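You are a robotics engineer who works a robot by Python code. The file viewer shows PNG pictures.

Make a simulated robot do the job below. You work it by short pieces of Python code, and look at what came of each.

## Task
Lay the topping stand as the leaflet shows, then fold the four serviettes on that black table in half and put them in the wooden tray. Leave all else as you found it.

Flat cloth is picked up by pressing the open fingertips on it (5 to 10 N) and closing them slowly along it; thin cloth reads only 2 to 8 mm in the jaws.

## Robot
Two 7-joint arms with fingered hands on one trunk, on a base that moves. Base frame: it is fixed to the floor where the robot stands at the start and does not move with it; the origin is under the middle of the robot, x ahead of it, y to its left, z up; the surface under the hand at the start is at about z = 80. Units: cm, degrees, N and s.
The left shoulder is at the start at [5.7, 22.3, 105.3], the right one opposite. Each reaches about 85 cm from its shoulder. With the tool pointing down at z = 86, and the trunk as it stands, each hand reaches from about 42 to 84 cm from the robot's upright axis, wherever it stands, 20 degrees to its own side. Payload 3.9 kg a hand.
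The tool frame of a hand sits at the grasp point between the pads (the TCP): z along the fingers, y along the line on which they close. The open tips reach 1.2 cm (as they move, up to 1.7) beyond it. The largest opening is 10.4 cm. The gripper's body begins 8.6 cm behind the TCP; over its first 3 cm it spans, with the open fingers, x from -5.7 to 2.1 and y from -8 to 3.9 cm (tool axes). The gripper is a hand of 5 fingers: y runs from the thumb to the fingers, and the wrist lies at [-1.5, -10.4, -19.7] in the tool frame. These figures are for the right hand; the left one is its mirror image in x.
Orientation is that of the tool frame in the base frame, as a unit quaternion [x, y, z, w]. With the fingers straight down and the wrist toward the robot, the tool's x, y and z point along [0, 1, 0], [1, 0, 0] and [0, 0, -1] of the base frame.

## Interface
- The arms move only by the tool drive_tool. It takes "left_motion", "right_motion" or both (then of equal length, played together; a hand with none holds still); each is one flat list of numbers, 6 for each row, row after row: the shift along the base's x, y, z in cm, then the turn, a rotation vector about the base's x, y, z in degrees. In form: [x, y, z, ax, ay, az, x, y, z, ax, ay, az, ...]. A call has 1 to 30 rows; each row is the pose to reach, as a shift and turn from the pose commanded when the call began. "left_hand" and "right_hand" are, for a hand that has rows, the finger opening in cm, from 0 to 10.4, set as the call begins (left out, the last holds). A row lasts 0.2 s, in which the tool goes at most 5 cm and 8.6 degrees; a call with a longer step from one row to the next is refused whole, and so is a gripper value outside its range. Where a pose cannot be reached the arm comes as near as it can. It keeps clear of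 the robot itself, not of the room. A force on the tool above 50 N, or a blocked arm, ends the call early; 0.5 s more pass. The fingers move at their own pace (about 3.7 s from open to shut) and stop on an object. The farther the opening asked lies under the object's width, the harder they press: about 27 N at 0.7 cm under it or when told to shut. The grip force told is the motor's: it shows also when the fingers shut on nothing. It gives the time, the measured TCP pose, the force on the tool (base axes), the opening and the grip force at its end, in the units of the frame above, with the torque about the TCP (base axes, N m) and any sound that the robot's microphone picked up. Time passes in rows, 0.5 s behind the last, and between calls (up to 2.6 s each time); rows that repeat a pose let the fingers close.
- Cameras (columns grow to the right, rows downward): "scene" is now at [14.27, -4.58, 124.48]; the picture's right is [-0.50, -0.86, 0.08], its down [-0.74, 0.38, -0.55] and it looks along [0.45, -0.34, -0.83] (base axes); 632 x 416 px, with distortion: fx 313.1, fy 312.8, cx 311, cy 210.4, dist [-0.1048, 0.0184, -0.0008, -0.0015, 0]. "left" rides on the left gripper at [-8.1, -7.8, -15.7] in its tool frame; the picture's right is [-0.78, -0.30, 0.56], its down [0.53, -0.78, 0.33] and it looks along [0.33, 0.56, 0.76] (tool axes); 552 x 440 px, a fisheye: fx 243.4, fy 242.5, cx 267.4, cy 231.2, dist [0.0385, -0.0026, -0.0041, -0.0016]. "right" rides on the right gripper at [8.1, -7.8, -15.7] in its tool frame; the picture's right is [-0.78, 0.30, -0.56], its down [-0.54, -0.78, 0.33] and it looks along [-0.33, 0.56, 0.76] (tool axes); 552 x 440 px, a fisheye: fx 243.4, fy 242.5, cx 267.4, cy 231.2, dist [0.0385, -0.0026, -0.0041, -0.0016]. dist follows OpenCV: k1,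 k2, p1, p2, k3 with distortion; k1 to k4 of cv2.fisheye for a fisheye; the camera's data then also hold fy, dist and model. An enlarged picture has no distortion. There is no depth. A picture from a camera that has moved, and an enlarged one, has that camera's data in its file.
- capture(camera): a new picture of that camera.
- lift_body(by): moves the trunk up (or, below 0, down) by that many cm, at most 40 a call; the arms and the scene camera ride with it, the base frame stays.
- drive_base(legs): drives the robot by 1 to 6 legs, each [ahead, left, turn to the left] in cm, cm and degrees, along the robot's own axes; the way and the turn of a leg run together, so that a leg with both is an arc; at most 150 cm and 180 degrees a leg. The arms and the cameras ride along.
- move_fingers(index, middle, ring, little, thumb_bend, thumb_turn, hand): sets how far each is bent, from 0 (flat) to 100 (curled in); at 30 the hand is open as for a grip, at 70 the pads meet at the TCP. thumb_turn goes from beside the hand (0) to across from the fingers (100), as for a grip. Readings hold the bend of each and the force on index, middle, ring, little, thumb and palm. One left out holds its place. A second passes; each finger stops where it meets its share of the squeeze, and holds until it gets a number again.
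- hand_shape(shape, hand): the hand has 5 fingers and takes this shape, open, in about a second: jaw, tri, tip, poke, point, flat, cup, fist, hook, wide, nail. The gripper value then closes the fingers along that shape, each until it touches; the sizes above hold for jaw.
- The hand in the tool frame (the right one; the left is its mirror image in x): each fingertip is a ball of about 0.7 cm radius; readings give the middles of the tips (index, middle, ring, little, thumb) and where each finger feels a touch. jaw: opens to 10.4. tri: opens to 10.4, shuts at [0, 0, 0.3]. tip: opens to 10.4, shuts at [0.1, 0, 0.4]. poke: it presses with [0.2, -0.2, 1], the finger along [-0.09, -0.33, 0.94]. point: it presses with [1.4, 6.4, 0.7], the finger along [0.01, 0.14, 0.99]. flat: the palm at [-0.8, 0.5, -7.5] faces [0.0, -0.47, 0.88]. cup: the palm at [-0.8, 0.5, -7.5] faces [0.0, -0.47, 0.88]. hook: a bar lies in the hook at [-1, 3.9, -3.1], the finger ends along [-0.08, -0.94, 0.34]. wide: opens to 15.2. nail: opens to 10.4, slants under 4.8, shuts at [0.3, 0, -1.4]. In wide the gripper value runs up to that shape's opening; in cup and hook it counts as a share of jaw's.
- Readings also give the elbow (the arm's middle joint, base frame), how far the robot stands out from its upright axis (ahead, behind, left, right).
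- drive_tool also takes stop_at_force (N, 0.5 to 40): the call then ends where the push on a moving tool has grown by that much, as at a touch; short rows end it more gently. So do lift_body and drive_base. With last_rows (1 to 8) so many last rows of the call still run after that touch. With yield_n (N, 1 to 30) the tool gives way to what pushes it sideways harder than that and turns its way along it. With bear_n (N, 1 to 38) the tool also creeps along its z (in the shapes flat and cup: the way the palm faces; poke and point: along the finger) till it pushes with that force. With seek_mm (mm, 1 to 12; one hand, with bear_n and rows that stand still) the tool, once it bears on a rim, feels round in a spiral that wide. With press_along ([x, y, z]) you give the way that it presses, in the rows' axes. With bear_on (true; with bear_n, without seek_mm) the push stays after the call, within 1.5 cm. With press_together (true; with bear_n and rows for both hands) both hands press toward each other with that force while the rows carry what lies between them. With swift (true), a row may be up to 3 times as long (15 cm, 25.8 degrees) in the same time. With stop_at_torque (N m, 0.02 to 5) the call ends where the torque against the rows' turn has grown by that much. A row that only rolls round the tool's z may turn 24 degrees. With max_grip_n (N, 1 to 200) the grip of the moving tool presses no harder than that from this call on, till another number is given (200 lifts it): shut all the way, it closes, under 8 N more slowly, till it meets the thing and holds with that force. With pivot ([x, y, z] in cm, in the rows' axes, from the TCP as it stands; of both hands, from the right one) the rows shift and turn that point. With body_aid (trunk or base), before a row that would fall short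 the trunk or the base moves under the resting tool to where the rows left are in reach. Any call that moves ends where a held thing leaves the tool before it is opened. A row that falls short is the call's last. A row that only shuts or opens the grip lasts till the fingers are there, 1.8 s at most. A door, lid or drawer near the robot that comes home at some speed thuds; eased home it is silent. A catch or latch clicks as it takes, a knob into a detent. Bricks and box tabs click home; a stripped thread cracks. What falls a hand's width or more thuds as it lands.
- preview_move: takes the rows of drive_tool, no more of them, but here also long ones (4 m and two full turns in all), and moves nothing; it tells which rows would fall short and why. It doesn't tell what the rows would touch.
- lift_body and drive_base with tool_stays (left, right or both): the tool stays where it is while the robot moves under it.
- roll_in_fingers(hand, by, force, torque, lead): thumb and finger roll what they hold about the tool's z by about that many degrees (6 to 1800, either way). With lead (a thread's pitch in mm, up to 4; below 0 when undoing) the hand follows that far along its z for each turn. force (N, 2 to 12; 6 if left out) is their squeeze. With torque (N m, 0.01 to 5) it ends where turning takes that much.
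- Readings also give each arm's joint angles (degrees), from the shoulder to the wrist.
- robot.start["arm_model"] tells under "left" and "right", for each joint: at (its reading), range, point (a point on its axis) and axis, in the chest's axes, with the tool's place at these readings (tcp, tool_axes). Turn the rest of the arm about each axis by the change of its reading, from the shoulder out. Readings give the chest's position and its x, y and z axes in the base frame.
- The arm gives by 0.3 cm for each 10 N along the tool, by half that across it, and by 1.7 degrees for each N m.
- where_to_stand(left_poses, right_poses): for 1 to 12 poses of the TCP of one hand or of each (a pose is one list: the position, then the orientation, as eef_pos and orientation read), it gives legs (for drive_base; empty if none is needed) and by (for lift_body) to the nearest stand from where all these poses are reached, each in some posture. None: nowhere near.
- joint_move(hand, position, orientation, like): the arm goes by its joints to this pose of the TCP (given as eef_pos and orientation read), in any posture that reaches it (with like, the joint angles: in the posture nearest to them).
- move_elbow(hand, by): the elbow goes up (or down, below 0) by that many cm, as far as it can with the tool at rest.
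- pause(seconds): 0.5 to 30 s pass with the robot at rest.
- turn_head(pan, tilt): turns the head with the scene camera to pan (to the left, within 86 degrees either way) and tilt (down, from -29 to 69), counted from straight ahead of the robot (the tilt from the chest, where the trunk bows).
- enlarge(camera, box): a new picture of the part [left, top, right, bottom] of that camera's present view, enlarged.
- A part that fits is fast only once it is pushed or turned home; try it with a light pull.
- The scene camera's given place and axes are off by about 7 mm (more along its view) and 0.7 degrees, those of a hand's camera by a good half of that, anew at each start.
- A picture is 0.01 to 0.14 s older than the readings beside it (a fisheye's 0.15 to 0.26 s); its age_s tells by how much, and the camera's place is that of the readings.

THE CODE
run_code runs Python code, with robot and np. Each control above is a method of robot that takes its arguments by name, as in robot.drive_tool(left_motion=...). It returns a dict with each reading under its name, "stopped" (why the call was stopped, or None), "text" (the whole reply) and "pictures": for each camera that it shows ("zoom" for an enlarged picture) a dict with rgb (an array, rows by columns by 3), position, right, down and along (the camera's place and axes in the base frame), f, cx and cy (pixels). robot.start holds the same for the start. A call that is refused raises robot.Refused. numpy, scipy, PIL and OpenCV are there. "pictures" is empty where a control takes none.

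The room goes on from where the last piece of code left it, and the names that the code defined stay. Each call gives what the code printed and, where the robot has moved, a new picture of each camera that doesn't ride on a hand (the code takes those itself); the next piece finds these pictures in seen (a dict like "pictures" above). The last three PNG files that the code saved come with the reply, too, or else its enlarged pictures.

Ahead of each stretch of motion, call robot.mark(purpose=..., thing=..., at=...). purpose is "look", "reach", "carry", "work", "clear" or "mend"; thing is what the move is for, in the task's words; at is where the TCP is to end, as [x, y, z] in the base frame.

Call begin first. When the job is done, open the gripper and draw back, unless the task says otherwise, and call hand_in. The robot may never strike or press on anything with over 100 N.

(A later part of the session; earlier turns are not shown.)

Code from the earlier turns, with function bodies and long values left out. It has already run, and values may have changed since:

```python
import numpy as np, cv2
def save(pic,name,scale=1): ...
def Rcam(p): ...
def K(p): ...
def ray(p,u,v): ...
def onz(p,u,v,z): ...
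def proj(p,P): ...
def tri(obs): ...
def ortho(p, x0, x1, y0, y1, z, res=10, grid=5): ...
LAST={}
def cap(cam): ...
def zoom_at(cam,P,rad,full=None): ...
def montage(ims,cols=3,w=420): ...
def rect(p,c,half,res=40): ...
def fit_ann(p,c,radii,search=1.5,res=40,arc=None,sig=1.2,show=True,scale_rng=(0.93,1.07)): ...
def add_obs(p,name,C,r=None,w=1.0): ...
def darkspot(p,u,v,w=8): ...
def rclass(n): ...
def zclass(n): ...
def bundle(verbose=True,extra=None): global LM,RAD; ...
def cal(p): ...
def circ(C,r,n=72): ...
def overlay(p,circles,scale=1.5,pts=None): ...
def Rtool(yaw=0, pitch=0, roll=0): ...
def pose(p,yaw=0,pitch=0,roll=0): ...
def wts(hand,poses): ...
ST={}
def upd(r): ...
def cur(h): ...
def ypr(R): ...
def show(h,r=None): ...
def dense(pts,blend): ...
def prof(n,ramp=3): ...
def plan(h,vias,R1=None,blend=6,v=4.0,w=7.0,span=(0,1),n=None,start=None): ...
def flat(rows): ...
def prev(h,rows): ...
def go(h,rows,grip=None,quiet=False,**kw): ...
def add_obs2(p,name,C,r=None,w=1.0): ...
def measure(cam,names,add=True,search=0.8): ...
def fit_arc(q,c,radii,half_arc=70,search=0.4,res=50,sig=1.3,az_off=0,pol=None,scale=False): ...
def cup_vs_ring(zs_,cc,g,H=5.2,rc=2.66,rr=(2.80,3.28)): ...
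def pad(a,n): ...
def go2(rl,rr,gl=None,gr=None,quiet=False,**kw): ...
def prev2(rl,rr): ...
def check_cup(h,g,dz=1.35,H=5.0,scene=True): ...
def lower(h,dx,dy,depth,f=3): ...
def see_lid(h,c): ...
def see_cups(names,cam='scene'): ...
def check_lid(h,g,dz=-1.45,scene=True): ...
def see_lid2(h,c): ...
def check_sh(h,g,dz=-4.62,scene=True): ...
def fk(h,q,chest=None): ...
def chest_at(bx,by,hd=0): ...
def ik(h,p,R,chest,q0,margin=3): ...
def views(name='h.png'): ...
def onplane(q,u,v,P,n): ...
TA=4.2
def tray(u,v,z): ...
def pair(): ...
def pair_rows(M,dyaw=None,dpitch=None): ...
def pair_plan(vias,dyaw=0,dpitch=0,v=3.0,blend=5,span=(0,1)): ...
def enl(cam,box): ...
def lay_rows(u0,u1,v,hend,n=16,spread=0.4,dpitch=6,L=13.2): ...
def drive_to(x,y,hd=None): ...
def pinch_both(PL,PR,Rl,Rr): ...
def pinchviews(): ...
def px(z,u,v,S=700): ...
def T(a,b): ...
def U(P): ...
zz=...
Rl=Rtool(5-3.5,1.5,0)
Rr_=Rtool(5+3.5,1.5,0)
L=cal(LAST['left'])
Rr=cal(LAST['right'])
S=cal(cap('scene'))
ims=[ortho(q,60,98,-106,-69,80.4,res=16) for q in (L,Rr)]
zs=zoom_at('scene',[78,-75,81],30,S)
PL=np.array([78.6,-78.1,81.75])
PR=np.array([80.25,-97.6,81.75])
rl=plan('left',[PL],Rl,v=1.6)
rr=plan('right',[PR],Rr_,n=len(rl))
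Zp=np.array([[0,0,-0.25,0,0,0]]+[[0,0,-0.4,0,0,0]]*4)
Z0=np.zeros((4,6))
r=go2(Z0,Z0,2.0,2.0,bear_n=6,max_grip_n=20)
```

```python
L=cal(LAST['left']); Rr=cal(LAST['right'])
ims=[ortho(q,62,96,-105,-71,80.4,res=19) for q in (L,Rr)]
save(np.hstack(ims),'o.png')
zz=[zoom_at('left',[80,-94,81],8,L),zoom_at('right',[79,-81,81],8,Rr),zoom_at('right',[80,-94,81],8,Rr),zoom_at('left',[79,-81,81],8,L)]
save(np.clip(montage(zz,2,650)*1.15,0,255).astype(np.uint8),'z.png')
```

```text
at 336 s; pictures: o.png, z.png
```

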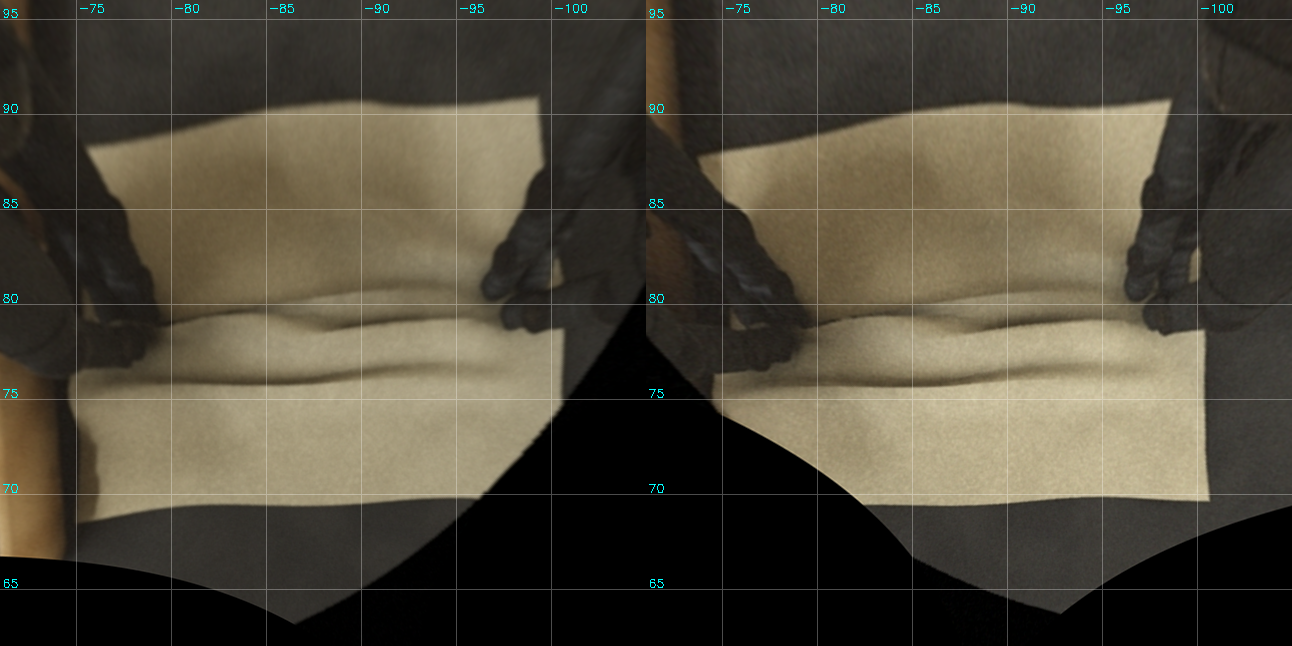

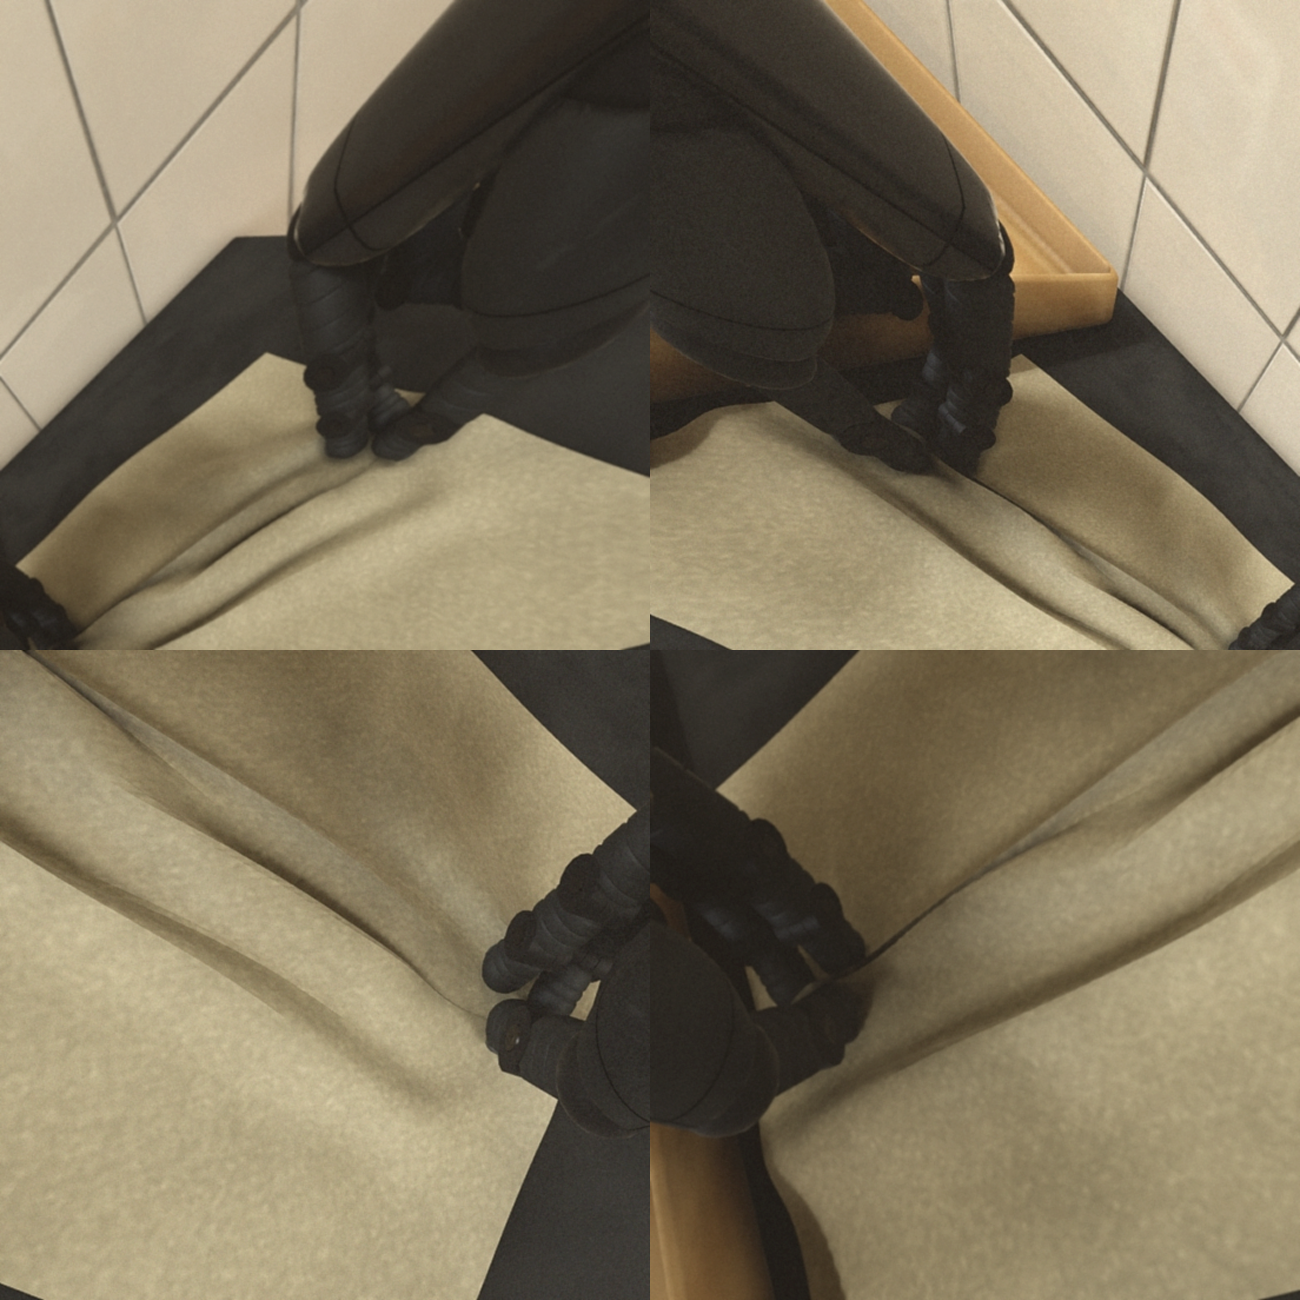

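```python
Z0=np.zeros((4,6)); r=go2(Z0,Z0,0,0,bear_n=4,max_grip_n=12)
print(ST['left_fingertips'],ST['right_fingertips'])
pinchviews()
```

```text
t 337.1 stopped: None base [16.04, -64.86, 0.3] chest [18.04, -64.88, 106.28]
  left [ 78.7  -78.18  81.29] ypr [ 1.7   1.78 -0.35] F [2.0, -1.5, 4.7] w 0.0 grip 11.8 ff [0.0, 0.0, 0.0, 0.0, 0.9, 0.0] q [90.3, -10.2, -85.3, 56.4, 42.7, -76.2, 72.2]
  right [ 80.27 -97.52  81.21] ypr [8.44 1.79 0.03] F [0.2, 1.7, 4.6] w 0.0 grip 11.9 ff [0.1, 0.1, 0.0, 0.0, 0.0, 0.0] q [89.1, 56.0, -83.9, 83.9, 68.9, -51.1, 25.6]
  >> ["left joints allow a turn about the tool's z of: [90.0, -20.0]", "right joints allow a turn about the tool's z of: [130.0, -80.0]"]
[[-0.79, 0.09, 0.37], [0.85, -0.01, 0.42], [2.49, -0.46, -6.55], [3.65, -0.68, -7.03], [-0.06, -1.07, 0.3]] [[0.89, -0.19, 0.23], [-1.09, -0.41, 0.17], [-2.47, -0.52, -6.52], [-3.73, -0.67, -6.94], [-0.01, -0.69, 0.19]]
at 337 s; pictures: scene, h.png, z.png
```

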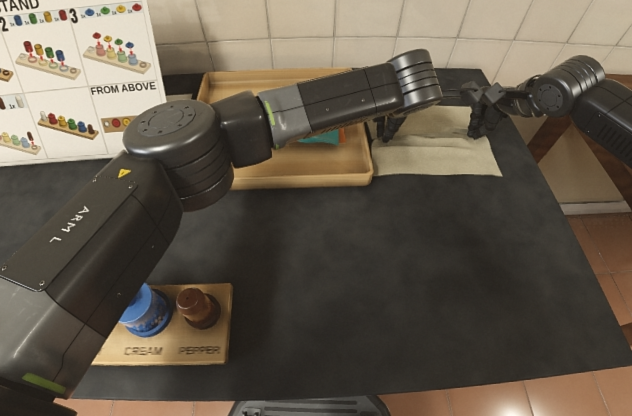

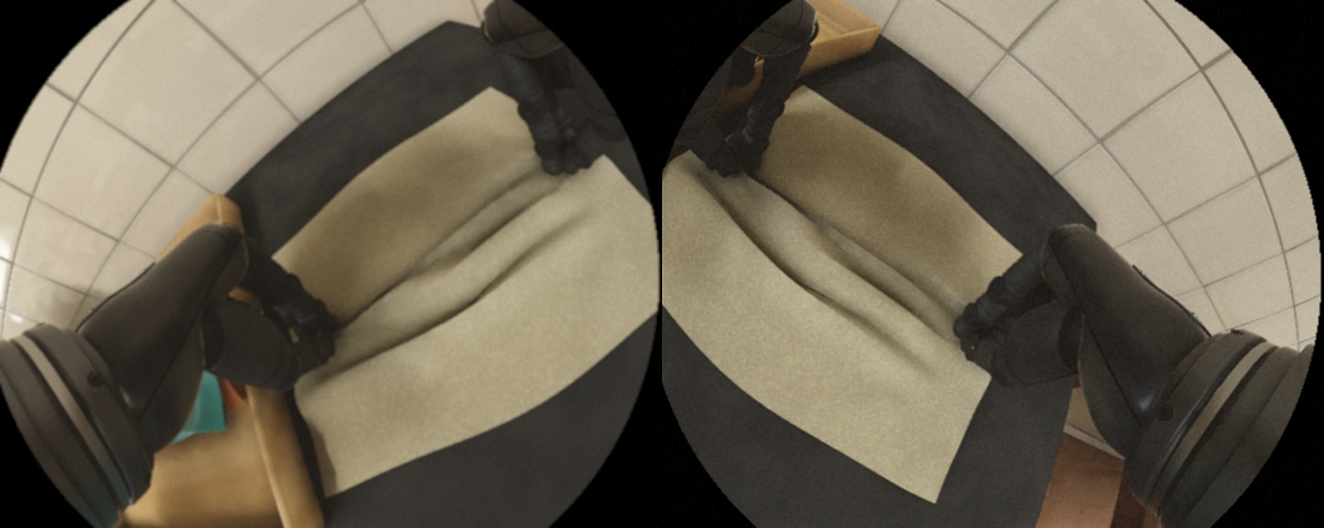

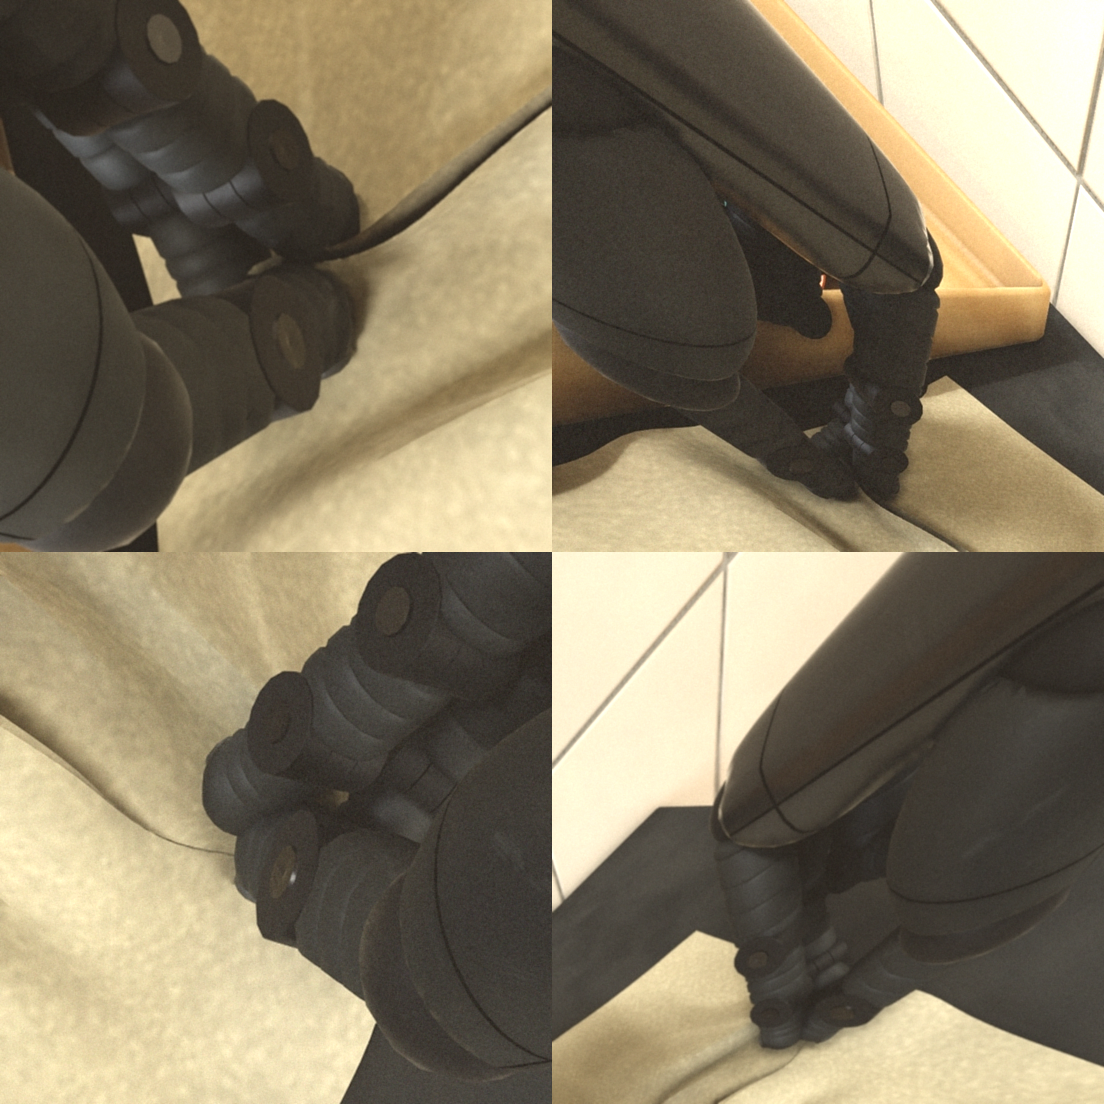

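```python
rows=np.array([[0,0,z,0,0,0] for z in (0.4,1.0,1.7,2.3,2.6)])
r=go2(rows,rows)
print(ST['left_fingertips'],ST['right_fingertips'])
pinchviews()
```

```text
t 338.4 stopped: stopped in row 5 (right hand): the held thing left the tool; the commanded pose is now the measured one base [16.04, -64.86, 0.4] chest [18.13, -64.92, 106.27]
  left [ 78.64 -78.13  83.41] ypr [ 1.7   1.7  -0.11] F [0.0, 0.0, -0.1] w 0.0 grip 12.0 ff [0.1, 0.0, 0.1, 0.1, 0.0, 0.0] q [92.1, -9.9, -83.6, 57.5, 43.7, -78.4, 71.2]
  right [ 80.27 -97.63  83.29] ypr [ 8.44  1.7  -0.04] F [0.4, -0.2, -0.5] w 0.0 grip 9.7 ff [0.1, 0.0, 0.1, 0.1, 0.1, 0.0] q [91.0, 56.4, -82.8, 84.5, 70.0, -53.9, 24.8]
  >> ["left joints allow a turn about the tool's z of: [90.0, -20.0]", "right joints allow a turn about the tool's z of: [130.0, -80.0]", 'stopped in row 5 (right hand): the held thing left the tool; the commanded pose is now the measured one']
[[-0.67, 0.05, 0.35], [0.85, -0.01, 0.42], [2.49, -0.46, -6.55], [3.7, -0.48, -7.03], [-0.06, -1.07, 0.3]] [[0.8, -0.07, 0.3], [-1.09, -0.31, 0.19], [-2.46, -0.49, -6.68], [-3.7, -0.42, -6.96], [-0.01, -0.61, 0.14]]
at 339 s; pictures: scene, h.png, z.png
```

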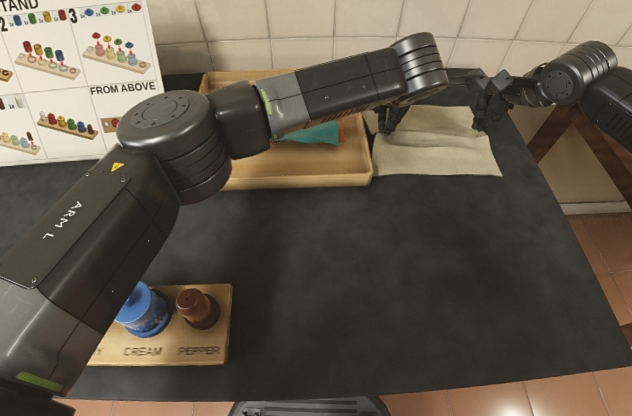

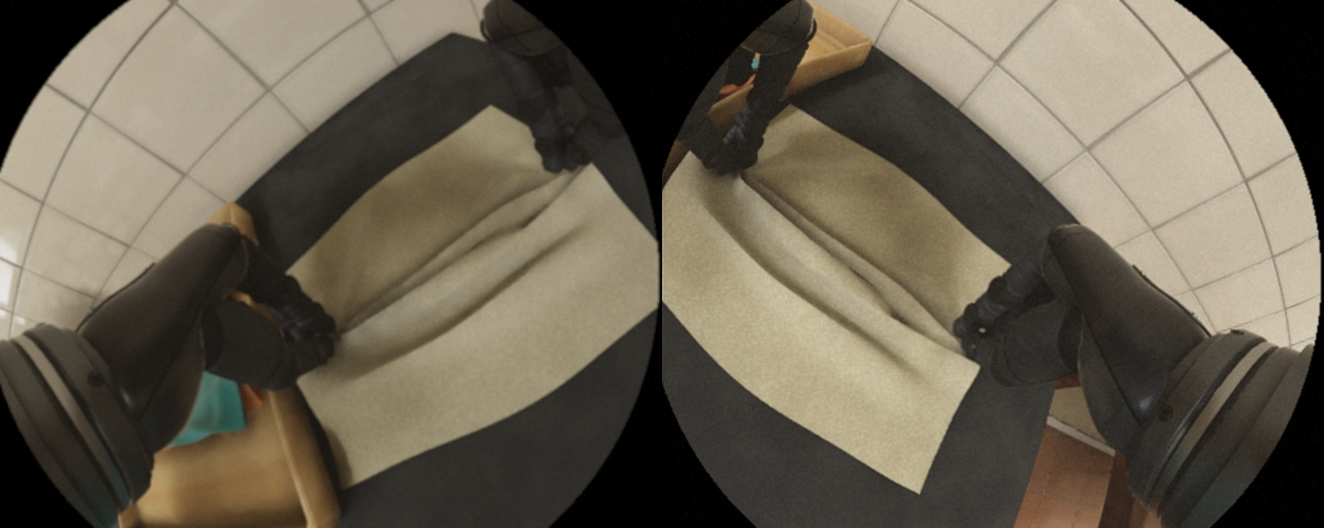

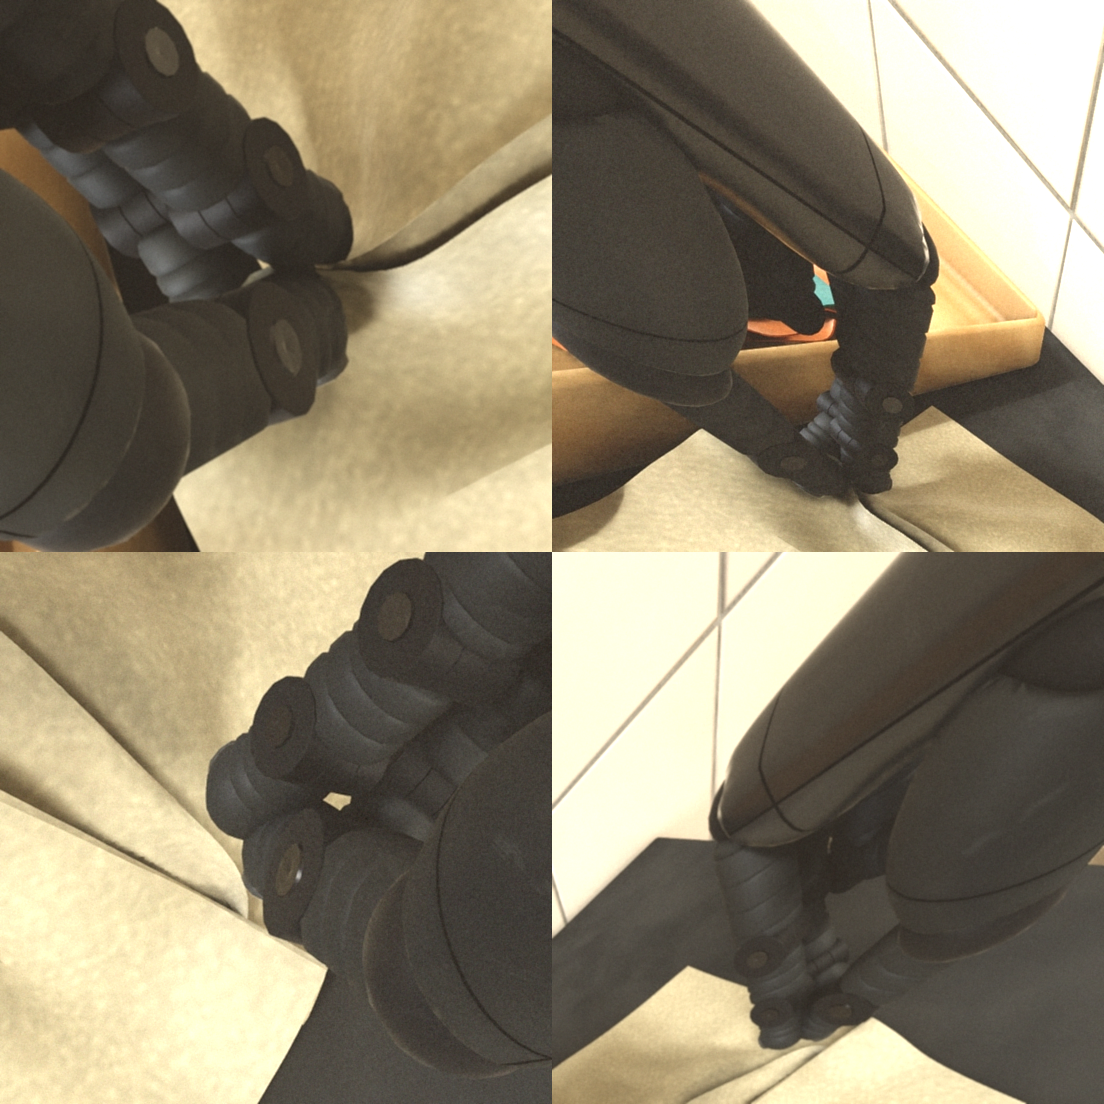

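```python
robot.mark(purpose='mend',thing='cream serviette',at=[80.2,-97.3,81.3])
r=go('right',np.array([[0,0,0.2,0,0,0]]*4),grip=5.0)
views()
L=cal(LAST['left']); Rr=cal(LAST['right'])
ims=[ortho(q,62,96,-105,-71,80.4,res=19) for q in (L,Rr)]
save(np.hstack(ims),'o.png')
zz=[zoom_at('left',[80,-96,81],6,L),zoom_at('right',[80,-96,81],6,Rr)]
save(np.clip(montage(zz,2,700)*1.1,0,255).astype(np.uint8),'z.png')
```

```text
t 339.9 stopped: None base [16.04, -64.86, 0.4] chest [18.14, -64.92, 106.27]
  right [ 80.28 -97.64  83.51] ypr [ 8.44  1.7  -0.04] F [0.0, -0.3, -0.3] w 5.02 grip 0.1 ff [0.0, 0.1, 0.0, 0.0, 0.0, 0.0] q [91.2, 56.4, -82.7, 84.5, 70.2, -54.2, 24.8]
  >> ["right joints allow a turn about the tool's z of: [130.0, -80.0]"]
at 340 s; pictures: scene, h.png, o.png, z.png
```

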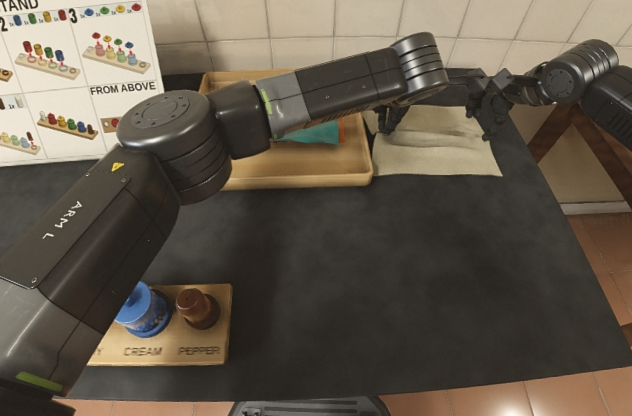

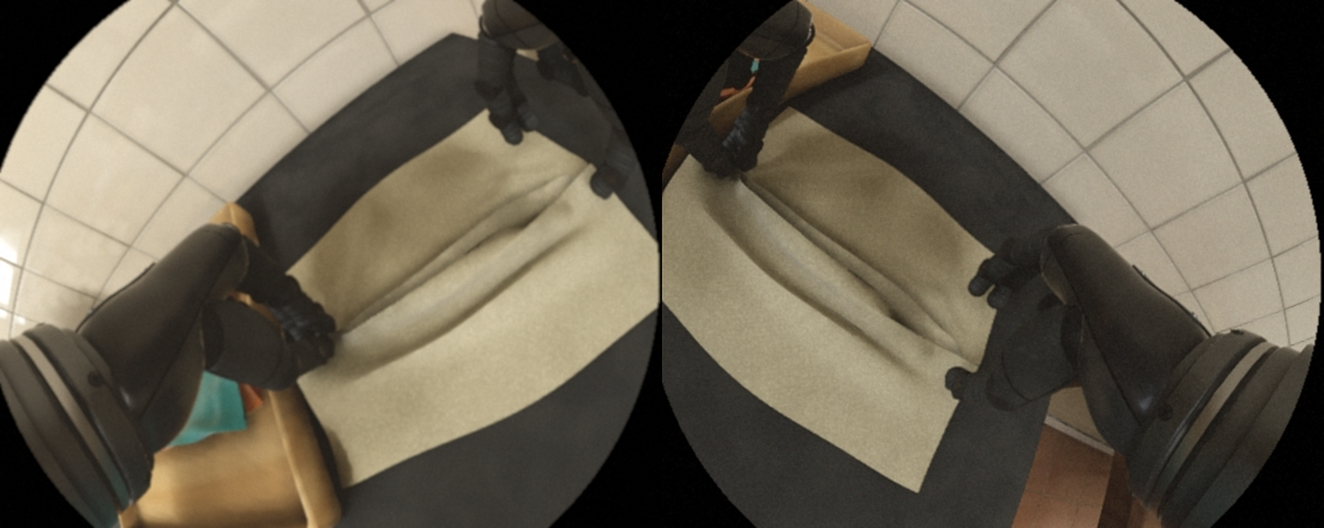

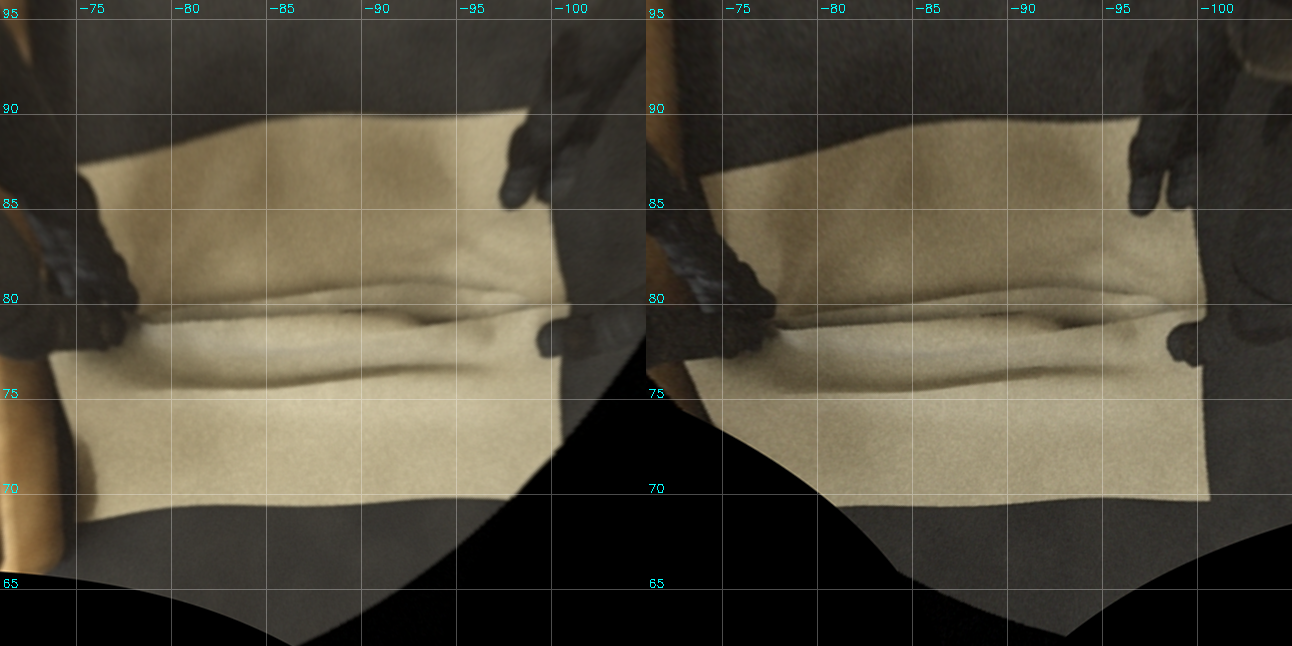

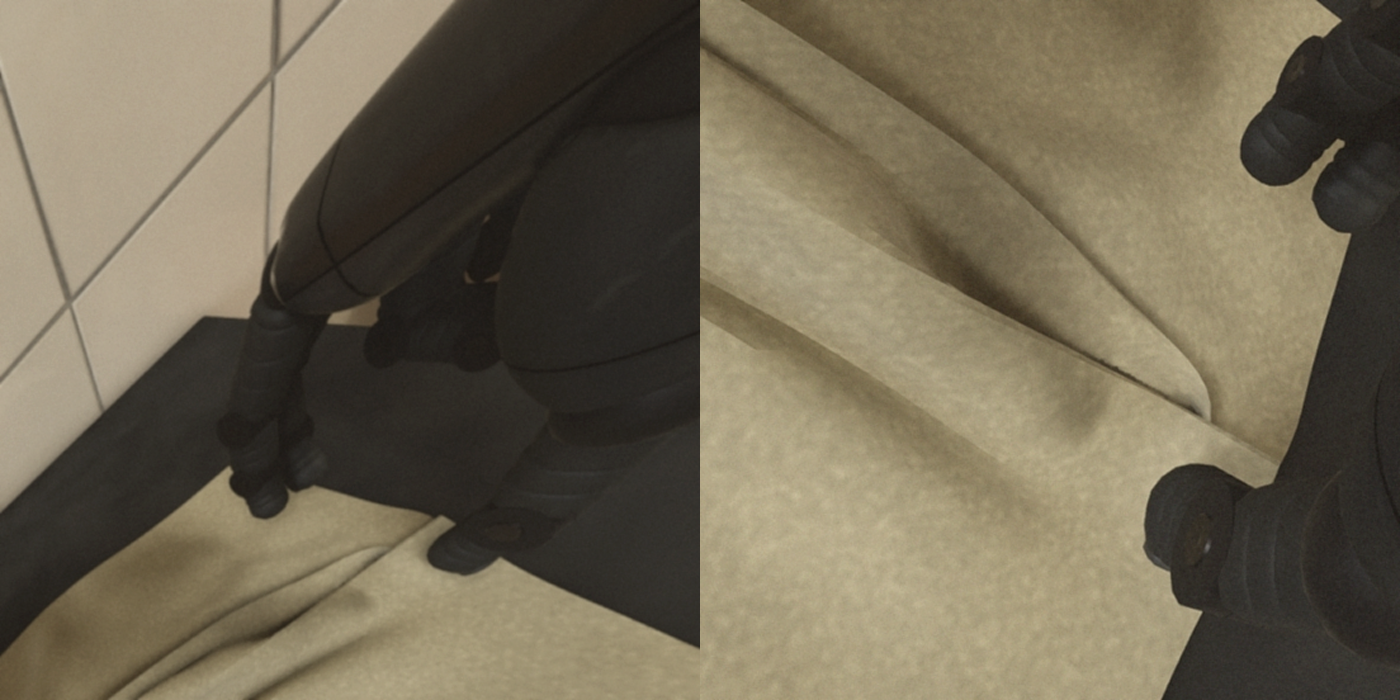

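```python
Rr_=Rtool(12.0,1.0,0); Rl=Rtool(-1.5,1.7,0)
pl,_=cur('left')
PR=np.array([79.6,-96.5,81.65])
rr=plan('right',[PR],Rr_,n=5); rl=plan('left',[pl+np.array([0,0,0.3])],Rl,n=5)
r=prev2(rl,rr); assert 'every row is in reach' in r['text']
r=go2(rl,rr,None,4.4)
r=go('right',np.array([[0,0,-0.15,0,0,0]]+[[0,0,-0.25,0,0,0]]*3),bear_n=4)
print(ST['right_fingertips'])
r=go('right',np.zeros((4,6)),grip=0,bear_n=4,max_grip_n=12)
print(ST['left_fingertips'],ST['right_fingertips'])
pinchviews()
```

```text
preview 5 every row is in reach
left fingertips at the last pose, as now bent (base frame): [[78.7, -78.8, 83.4], [78.7, -77.2, 83.3], [78.0, -75.6, 90.2], [78.0, -74.4, 90.7], [77.5, -78.2, 83.4]]
right fingertips at the last pose, as now bent (base frame): [[82.5, -95.0, 81.3], [82.9, -96.6, 81.3], [79.3, -99.1, 87.1], [79.4, -100.2, 87.8], [76.3, -97.2, 81.3]]
t 341.4 stopped: None base [16.04, -64.86, 0.4] chest [18.13, -64.91, 106.25]
  left [ 78.66 -78.09  83.71] ypr [-1.3   1.62  0.02] F [0.3, 0.0, -0.2] w 0.0 grip 11.9 ff [0.1, 0.0, 0.1, 0.1, 0.0, 0.0] q [94.2, -8.8, -86.6, 58.5, 47.7, -75.7, 69.9]
  right [ 79.61 -96.52  81.63] ypr [11.77  1.11 -0.28] F [0.4, -0.4, -0.2] w 4.25 grip 0.1 ff [0.0, 0.1, 0.0, 0.0, 0.0, 0.0] q [89.3, 56.2, -83.1, 85.5, 70.6, -52.2, 22.5]
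  >> ["left joints allow a turn about the tool's z of: [80.0, -30.0]", "right joints allow a turn about the tool's z of: [140.0, -80.0]"]
t 342.4 stopped: None base [16.04, -64.86, 0.3] chest [18.06, -64.88, 106.26]
  right [ 79.65 -96.5   81.29] ypr [11.69  1.04 -0.19] F [-0.4, -0.6, 5.2] w 4.27 grip 0.1 ff [0.1, 0.0, 0.0, 0.1, 0.0, 0.0] q [88.8, 56.0, -83.1, 85.0, 70.5, -51.8, 22.4]
  >> ["right joints allow a turn about the tool's z of: [140.0, -80.0]"]
[[0.94, 2.89, 0.4], [-0.77, 2.93, 0.39], [-2.52, -0.72, -5.43], [-3.59, -0.87, -6.19], [0.03, -3.06, 0.27]]
t 345.6 stopped: None base [16.04, -64.86, 0.4] chest [18.09, -64.89, 106.26]
  right [ 79.64 -96.47  81.23] ypr [11.76  1.27 -0.29] F [0.4, 0.1, 3.9] w 0.22 grip 11.6 ff [0.1, 0.0, 0.0, 0.0, 0.0, 0.0] q [88.7, 56.1, -83.1, 85.3, 70.2, -51.7, 22.6]
  >> ["right joints allow a turn about the tool's z of: [140.0, -80.0]"]
[[-0.67, 0.05, 0.35], [0.85, -0.01, 0.42], [2.49, -0.46, -6.55], [3.7, -0.48, -7.03], [-0.06, -1.07, 0.3]] [[0.79, -0.14, 0.31], [-1.04, -0.3, 0.21], [-2.48, -0.62, -6.44], [-3.75, -0.61, -6.96], [0.09, -1.59, 0.2]]
at 346 s; pictures: scene, h.png, z.png
```

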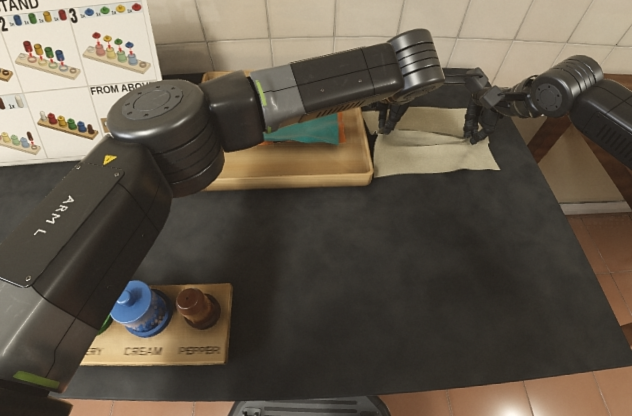

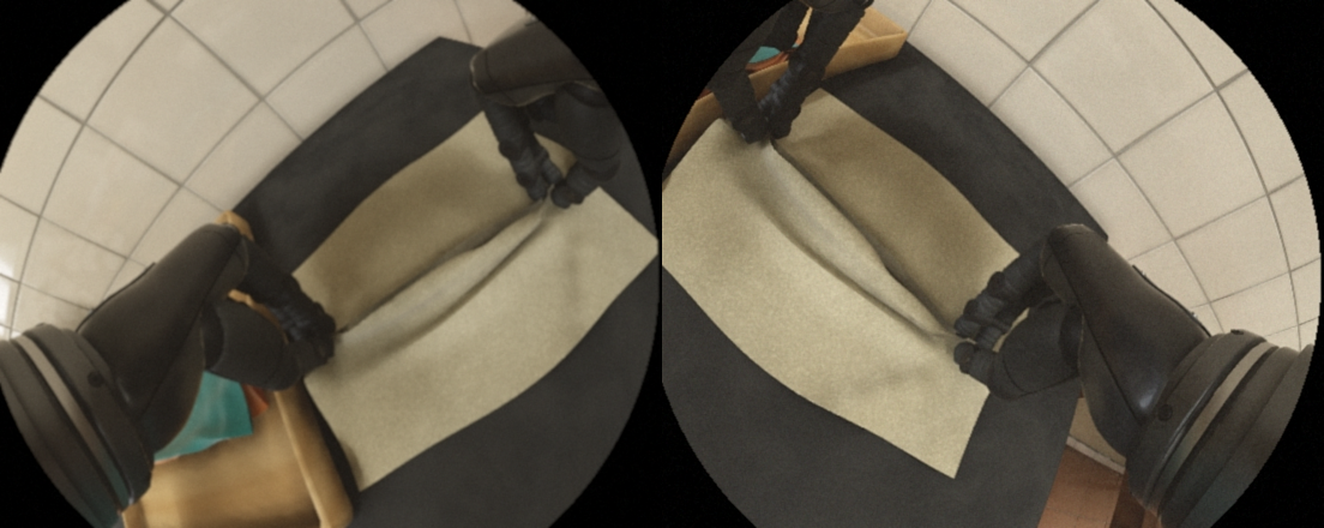

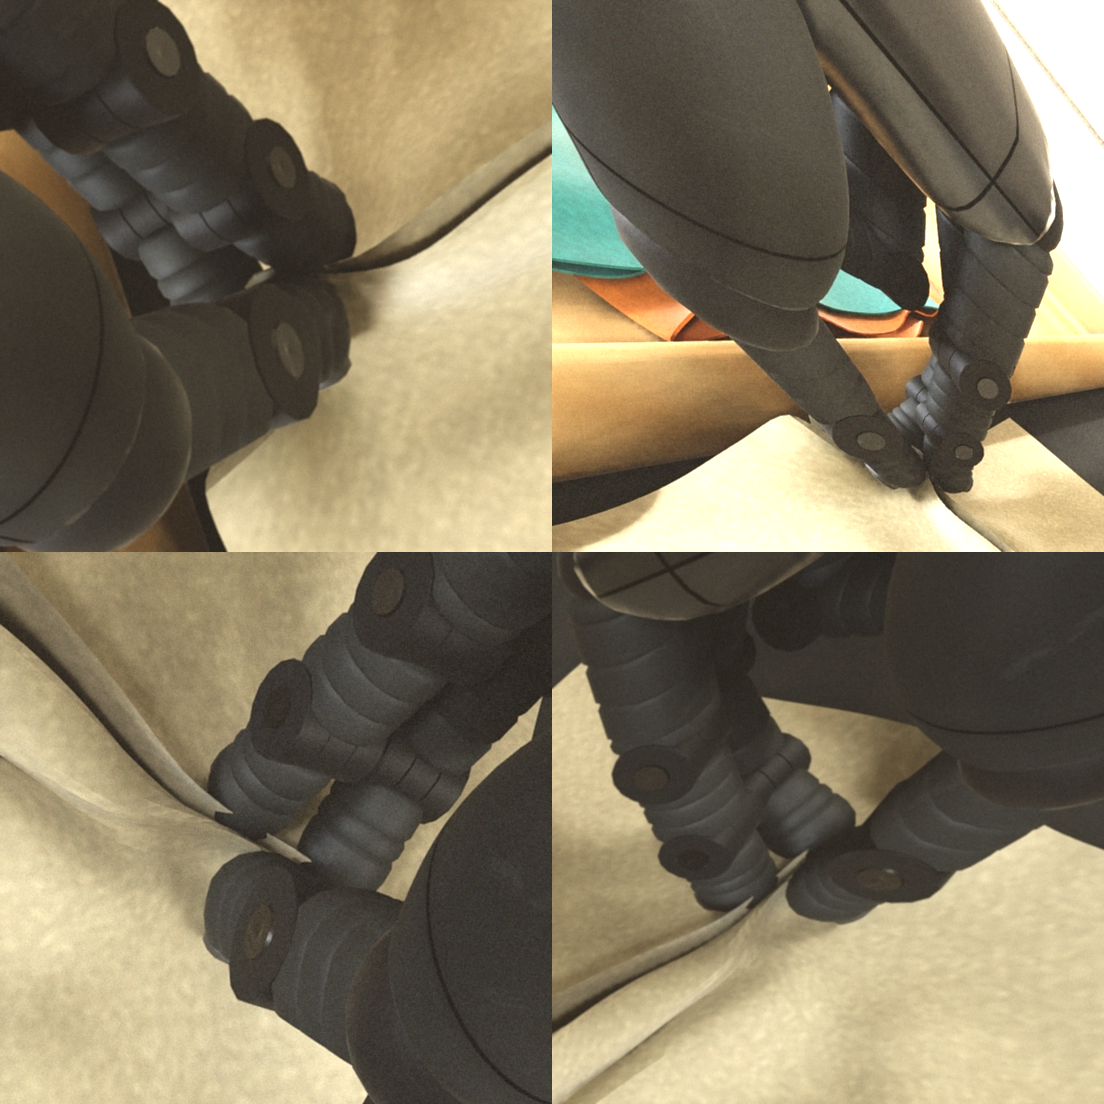

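```python
robot.mark(purpose='work',thing='cream serviette',at=[79.1,-87.3,87])
pl,_=cur('left'); pr,_=cur('right')
zr=np.array([0.4,1.1,2.0,3.0,4.0,4.9,5.5,5.8]); zl=np.clip(pr[2]+zr-pl[2],0,None)
rr=np.array([[0,0.2*z/5.8,z,0,0,0] for z in zr]); rl=np.array([[0,0,z,0,0,0] for z in zl])
r=go2(rl,rr)
print(ST['left_fingertips'],ST['right_fingertips'])
pinchviews()
```

```text
t 347.7 stopped: None base [16.04, -64.86, 0.4] chest [18.14, -64.91, 106.25]
  left [ 78.64 -78.15  87.01] ypr [-1.3   1.62  0.02] F [0.2, -0.2, -0.3] w 0.0 grip 12.3 ff [0.0, 0.0, 0.1, 0.1, 0.0, 0.0] q [96.9, -8.9, -84.1, 58.6, 49.3, -78.4, 68.1]
  right [ 79.59 -96.33  86.86] ypr [11.77  1.2  -0.21] F [-0.2, -0.3, 0.0] w 0.22 grip 11.7 ff [0.0, 0.0, 0.0, 0.1, 0.0, 0.0] q [93.5, 56.3, -80.0, 86.3, 73.2, -59.0, 21.2]
  >> ["left joints allow a turn about the tool's z of: [80.0, -30.0]", "right joints allow a turn about the tool's z of: [140.0, -80.0]"]
[[-0.67, 0.05, 0.35], [0.85, -0.01, 0.42], [2.49, -0.46, -6.55], [3.7, -0.48, -7.03], [-0.06, -1.07, 0.3]] [[0.85, -0.14, 0.18], [-1.07, -0.35, 0.33], [-2.62, -0.41, -6.65], [-3.68, -0.68, -7.07], [0.09, -1.59, 0.2]]
at 348 s; pictures: scene, h.png, z.png
```

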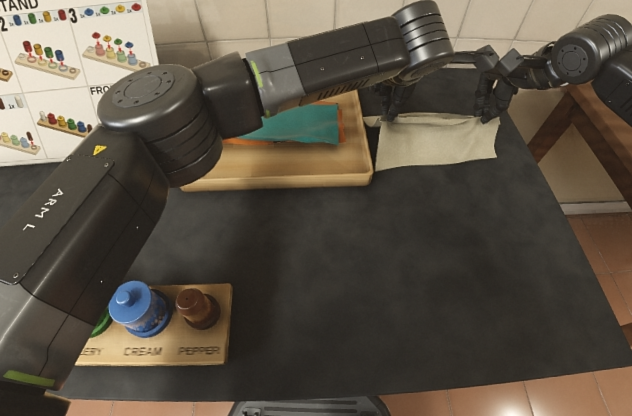

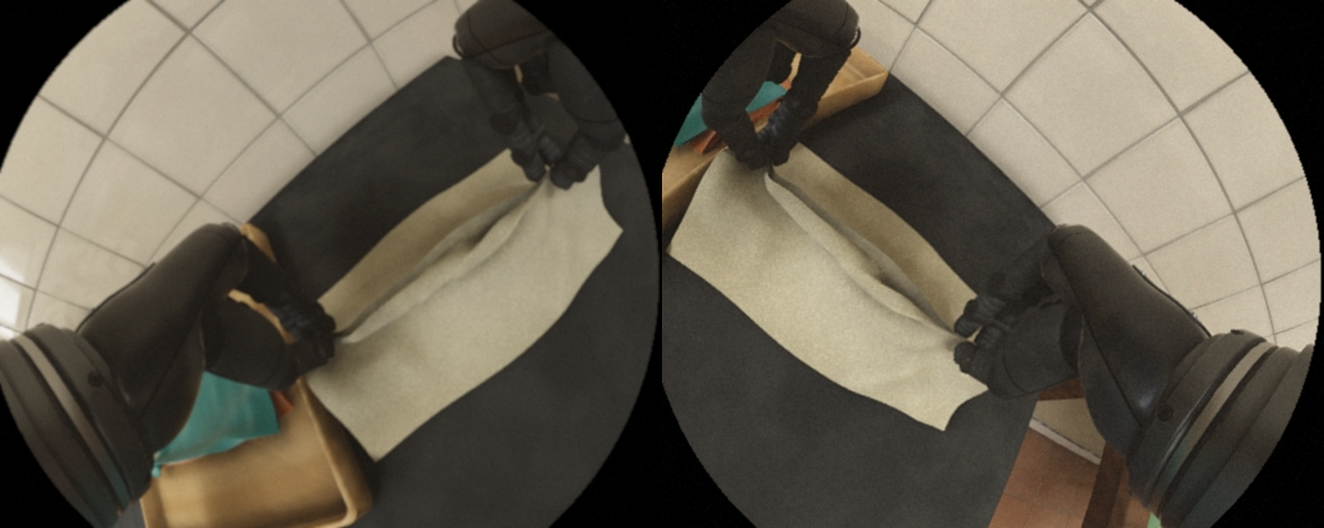

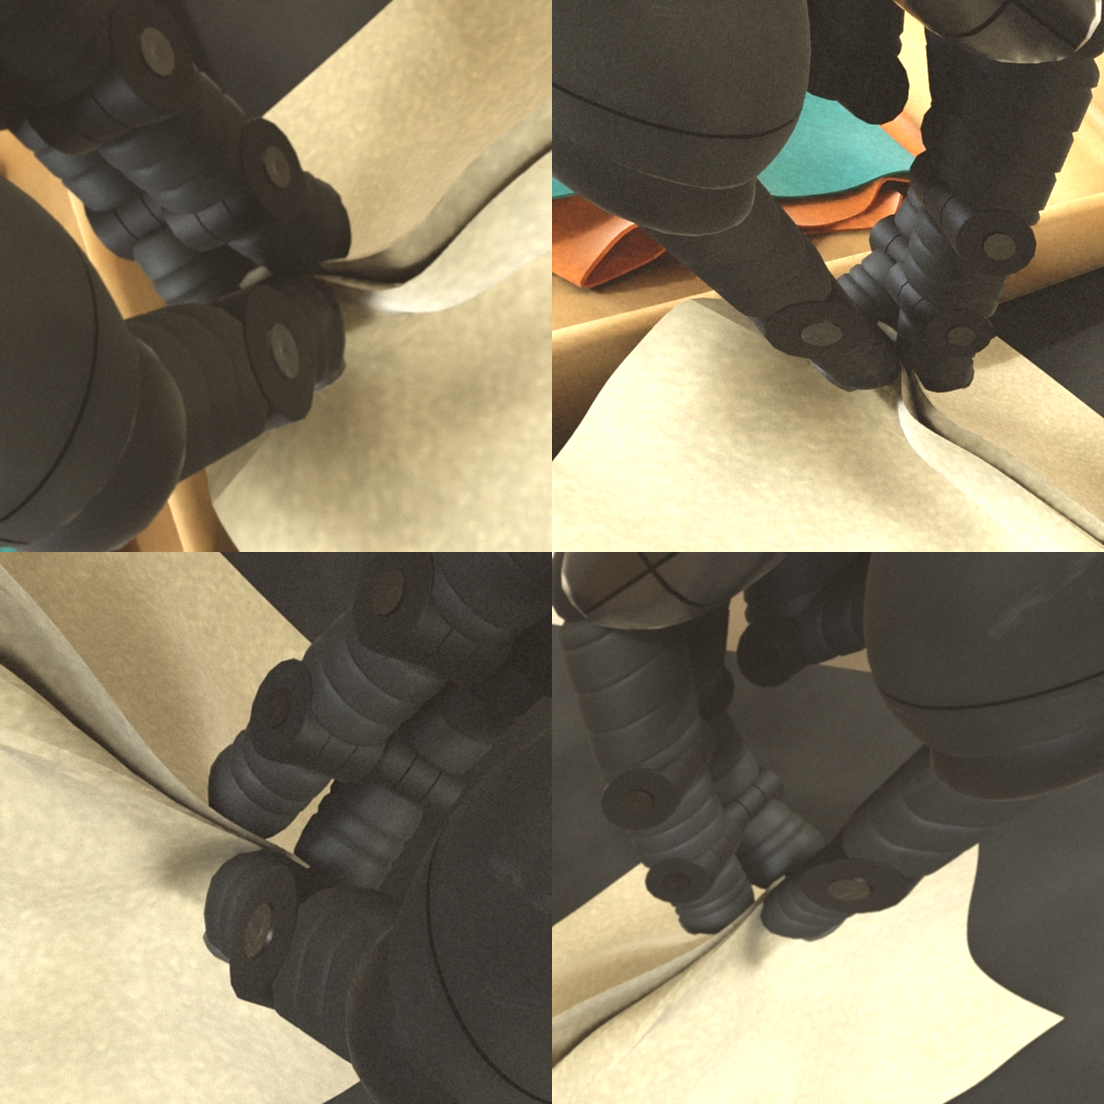

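```python
m,yw,d=pair(); print(m,yw,d)
tg=tray(14.0,-0.3,95.5)
robot.mark(purpose='carry',thing='cream serviette',at=[round(float(x),1) for x in tg])
rl,rr=pair_plan([[m[0],m[1],96.0],[m[0]+3,m[1]+6,98.5],[tg[0]-4,tg[1]-5,98.5],tg],dyaw=TA-yw,dpitch=15,v=1.8,blend=4,span=(0.25,1))
print(len(rl))
k=14
r=prev2(rl[:k],rr[:k]); print(r['text'][:100])
r=prev2(rl[3::2][-30:],rr[3::2][-30:]); print(r['text'][:300])
```

```text
[ 79.12 -87.24  86.94] 2.991283185140257 18.20480431095044
29
preview 14 every row is in reach
left fingertips at the last pose, as now bent (base frame): [[84.2, -66.9, 98.3], [84.2, -65.3, 98.2], [82.9, -63.7, 105.0], [82.9, -62.5, 105.5], [83.1, -66.2, 98.1]]
right fingertips at the last pose, as now bent (base frame): [[84.8, -83.6, 98.1], [85.1, -85.4, 98.1], [84.7, -87.0, 104.9], [84.7, -88.1, 105.4], [83.6, -84.6, 98.0]]
every row is in reach
left fingertips at the last pose, as now bent (base frame): [[84.2, -66.9, 98.
preview 13 every row is in reach
left fingertips at the last pose, as now bent (base frame): [[94.5, -46.8, 95.4], [94.5, -45.2, 95.3], [92.0, -43.7, 101.8], [91.9, -42.5, 102.3], [93.4, -46.2, 95.1]]
right fingertips at the last pose, as now bent (base frame): [[95.4, -63.5, 95.2], [95.7, -65.3, 95.2], [94.1, -67.0, 101.9], [94.0, -68.1, 102.3], [94.2, -64.5, 94.9]]
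every row is in reach
left fingertips at the last pose, as now bent (base frame): [[94.5, -46.8, 95.4], [94.5, -45.2, 95.3], [92.0, -43.7, 101.8], [91.9, -42.5, 102.3], [93.4, -46.2, 95.1]]
right fingertips at the last pose, as now bent (base frame): [[95.4, -63.5, 95.2], [95.7, -65.3, 95.2], [94.1,
at 348 s; pictures: scene
```

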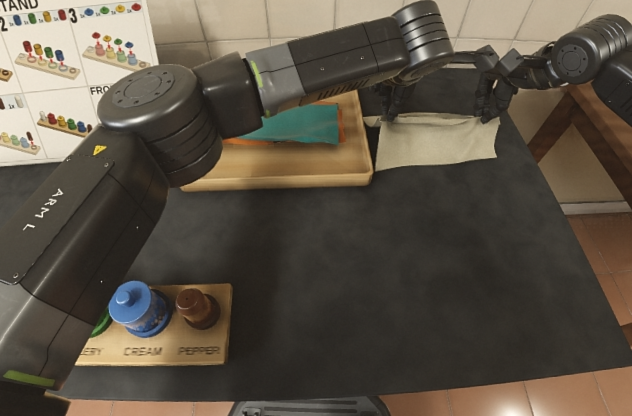

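```python
r=prev2(rl,rr); assert 'every row is in reach' in r['text']
r=go2(rl,rr)
print(pair()); print(ST['left_fingertips'],ST['right_fingertips'])
pinchviews()
S=cal(cap('scene')); zs=zoom_at('scene',tray(10,0,88),20,S); save(np.clip(zs['rgb']*1.1,0,255).astype(np.uint8),'s.png',2)
```

```text
preview 29 every row is in reach
left fingertips at the last pose, as now bent (base frame): [[94.7, -46.6, 95.3], [94.6, -45.0, 95.2], [92.2, -43.5, 101.7], [92.0, -42.3, 102.2], [93.5, -46.0, 95.0]]
right fingertips at the last pose, as now bent (base frame): [[95.5, -63.3, 95.1], [95.9, -65.1, 95.0], [94.2, -66.8, 101.7], [94.1, -67.9, 102.2], [94.4, -64.3, 94.7]]
t 354.7 stopped: None base [16.04, -64.86, 0.4] chest [18.27, -64.59, 106.23]
  left [ 94.46 -45.95  95.56] ypr [-0.22 16.67  1.26] F [0.2, 0.2, 0.0] w 0.0 grip 12.6 ff [0.0, 0.1, 0.0, 0.0, 0.0, 0.1] q [102.4, 24.7, -83.7, 57.8, 55.0, -54.2, 40.8]
  right [ 95.8  -64.04  95.35] ypr [12.66 15.98 -2.69] F [-0.1, -0.4, 0.0] w 0.2 grip 11.9 ff [0.0, 0.0, 0.0, 0.0, 0.1, 0.0] q [102.5, -2.4, -80.3, 31.4, 58.9, -49.7, 27.7]
  >> ["left joints allow a turn about the tool's z of: [50.0, -60.0]", "right joints allow a turn about the tool's z of: [20.0, -20.0]"]
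(array([ 95.13, -55.  ,  95.45]), np.float64(4.236394799058851), np.float64(18.139561736712388))
[[-0.67, 0.05, 0.35], [0.85, -0.01, 0.42], [2.49, -0.46, -6.55], [3.7, -0.48, -7.03], [-0.06, -1.07, 0.3]] [[0.85, -0.14, 0.18], [-1.07, -0.35, 0.33], [-2.62, -0.41, -6.65], [-3.68, -0.68, -7.07], [0.09, -1.59, 0.2]]
at 355 s; pictures: scene, h.png, z.png, s.png
```

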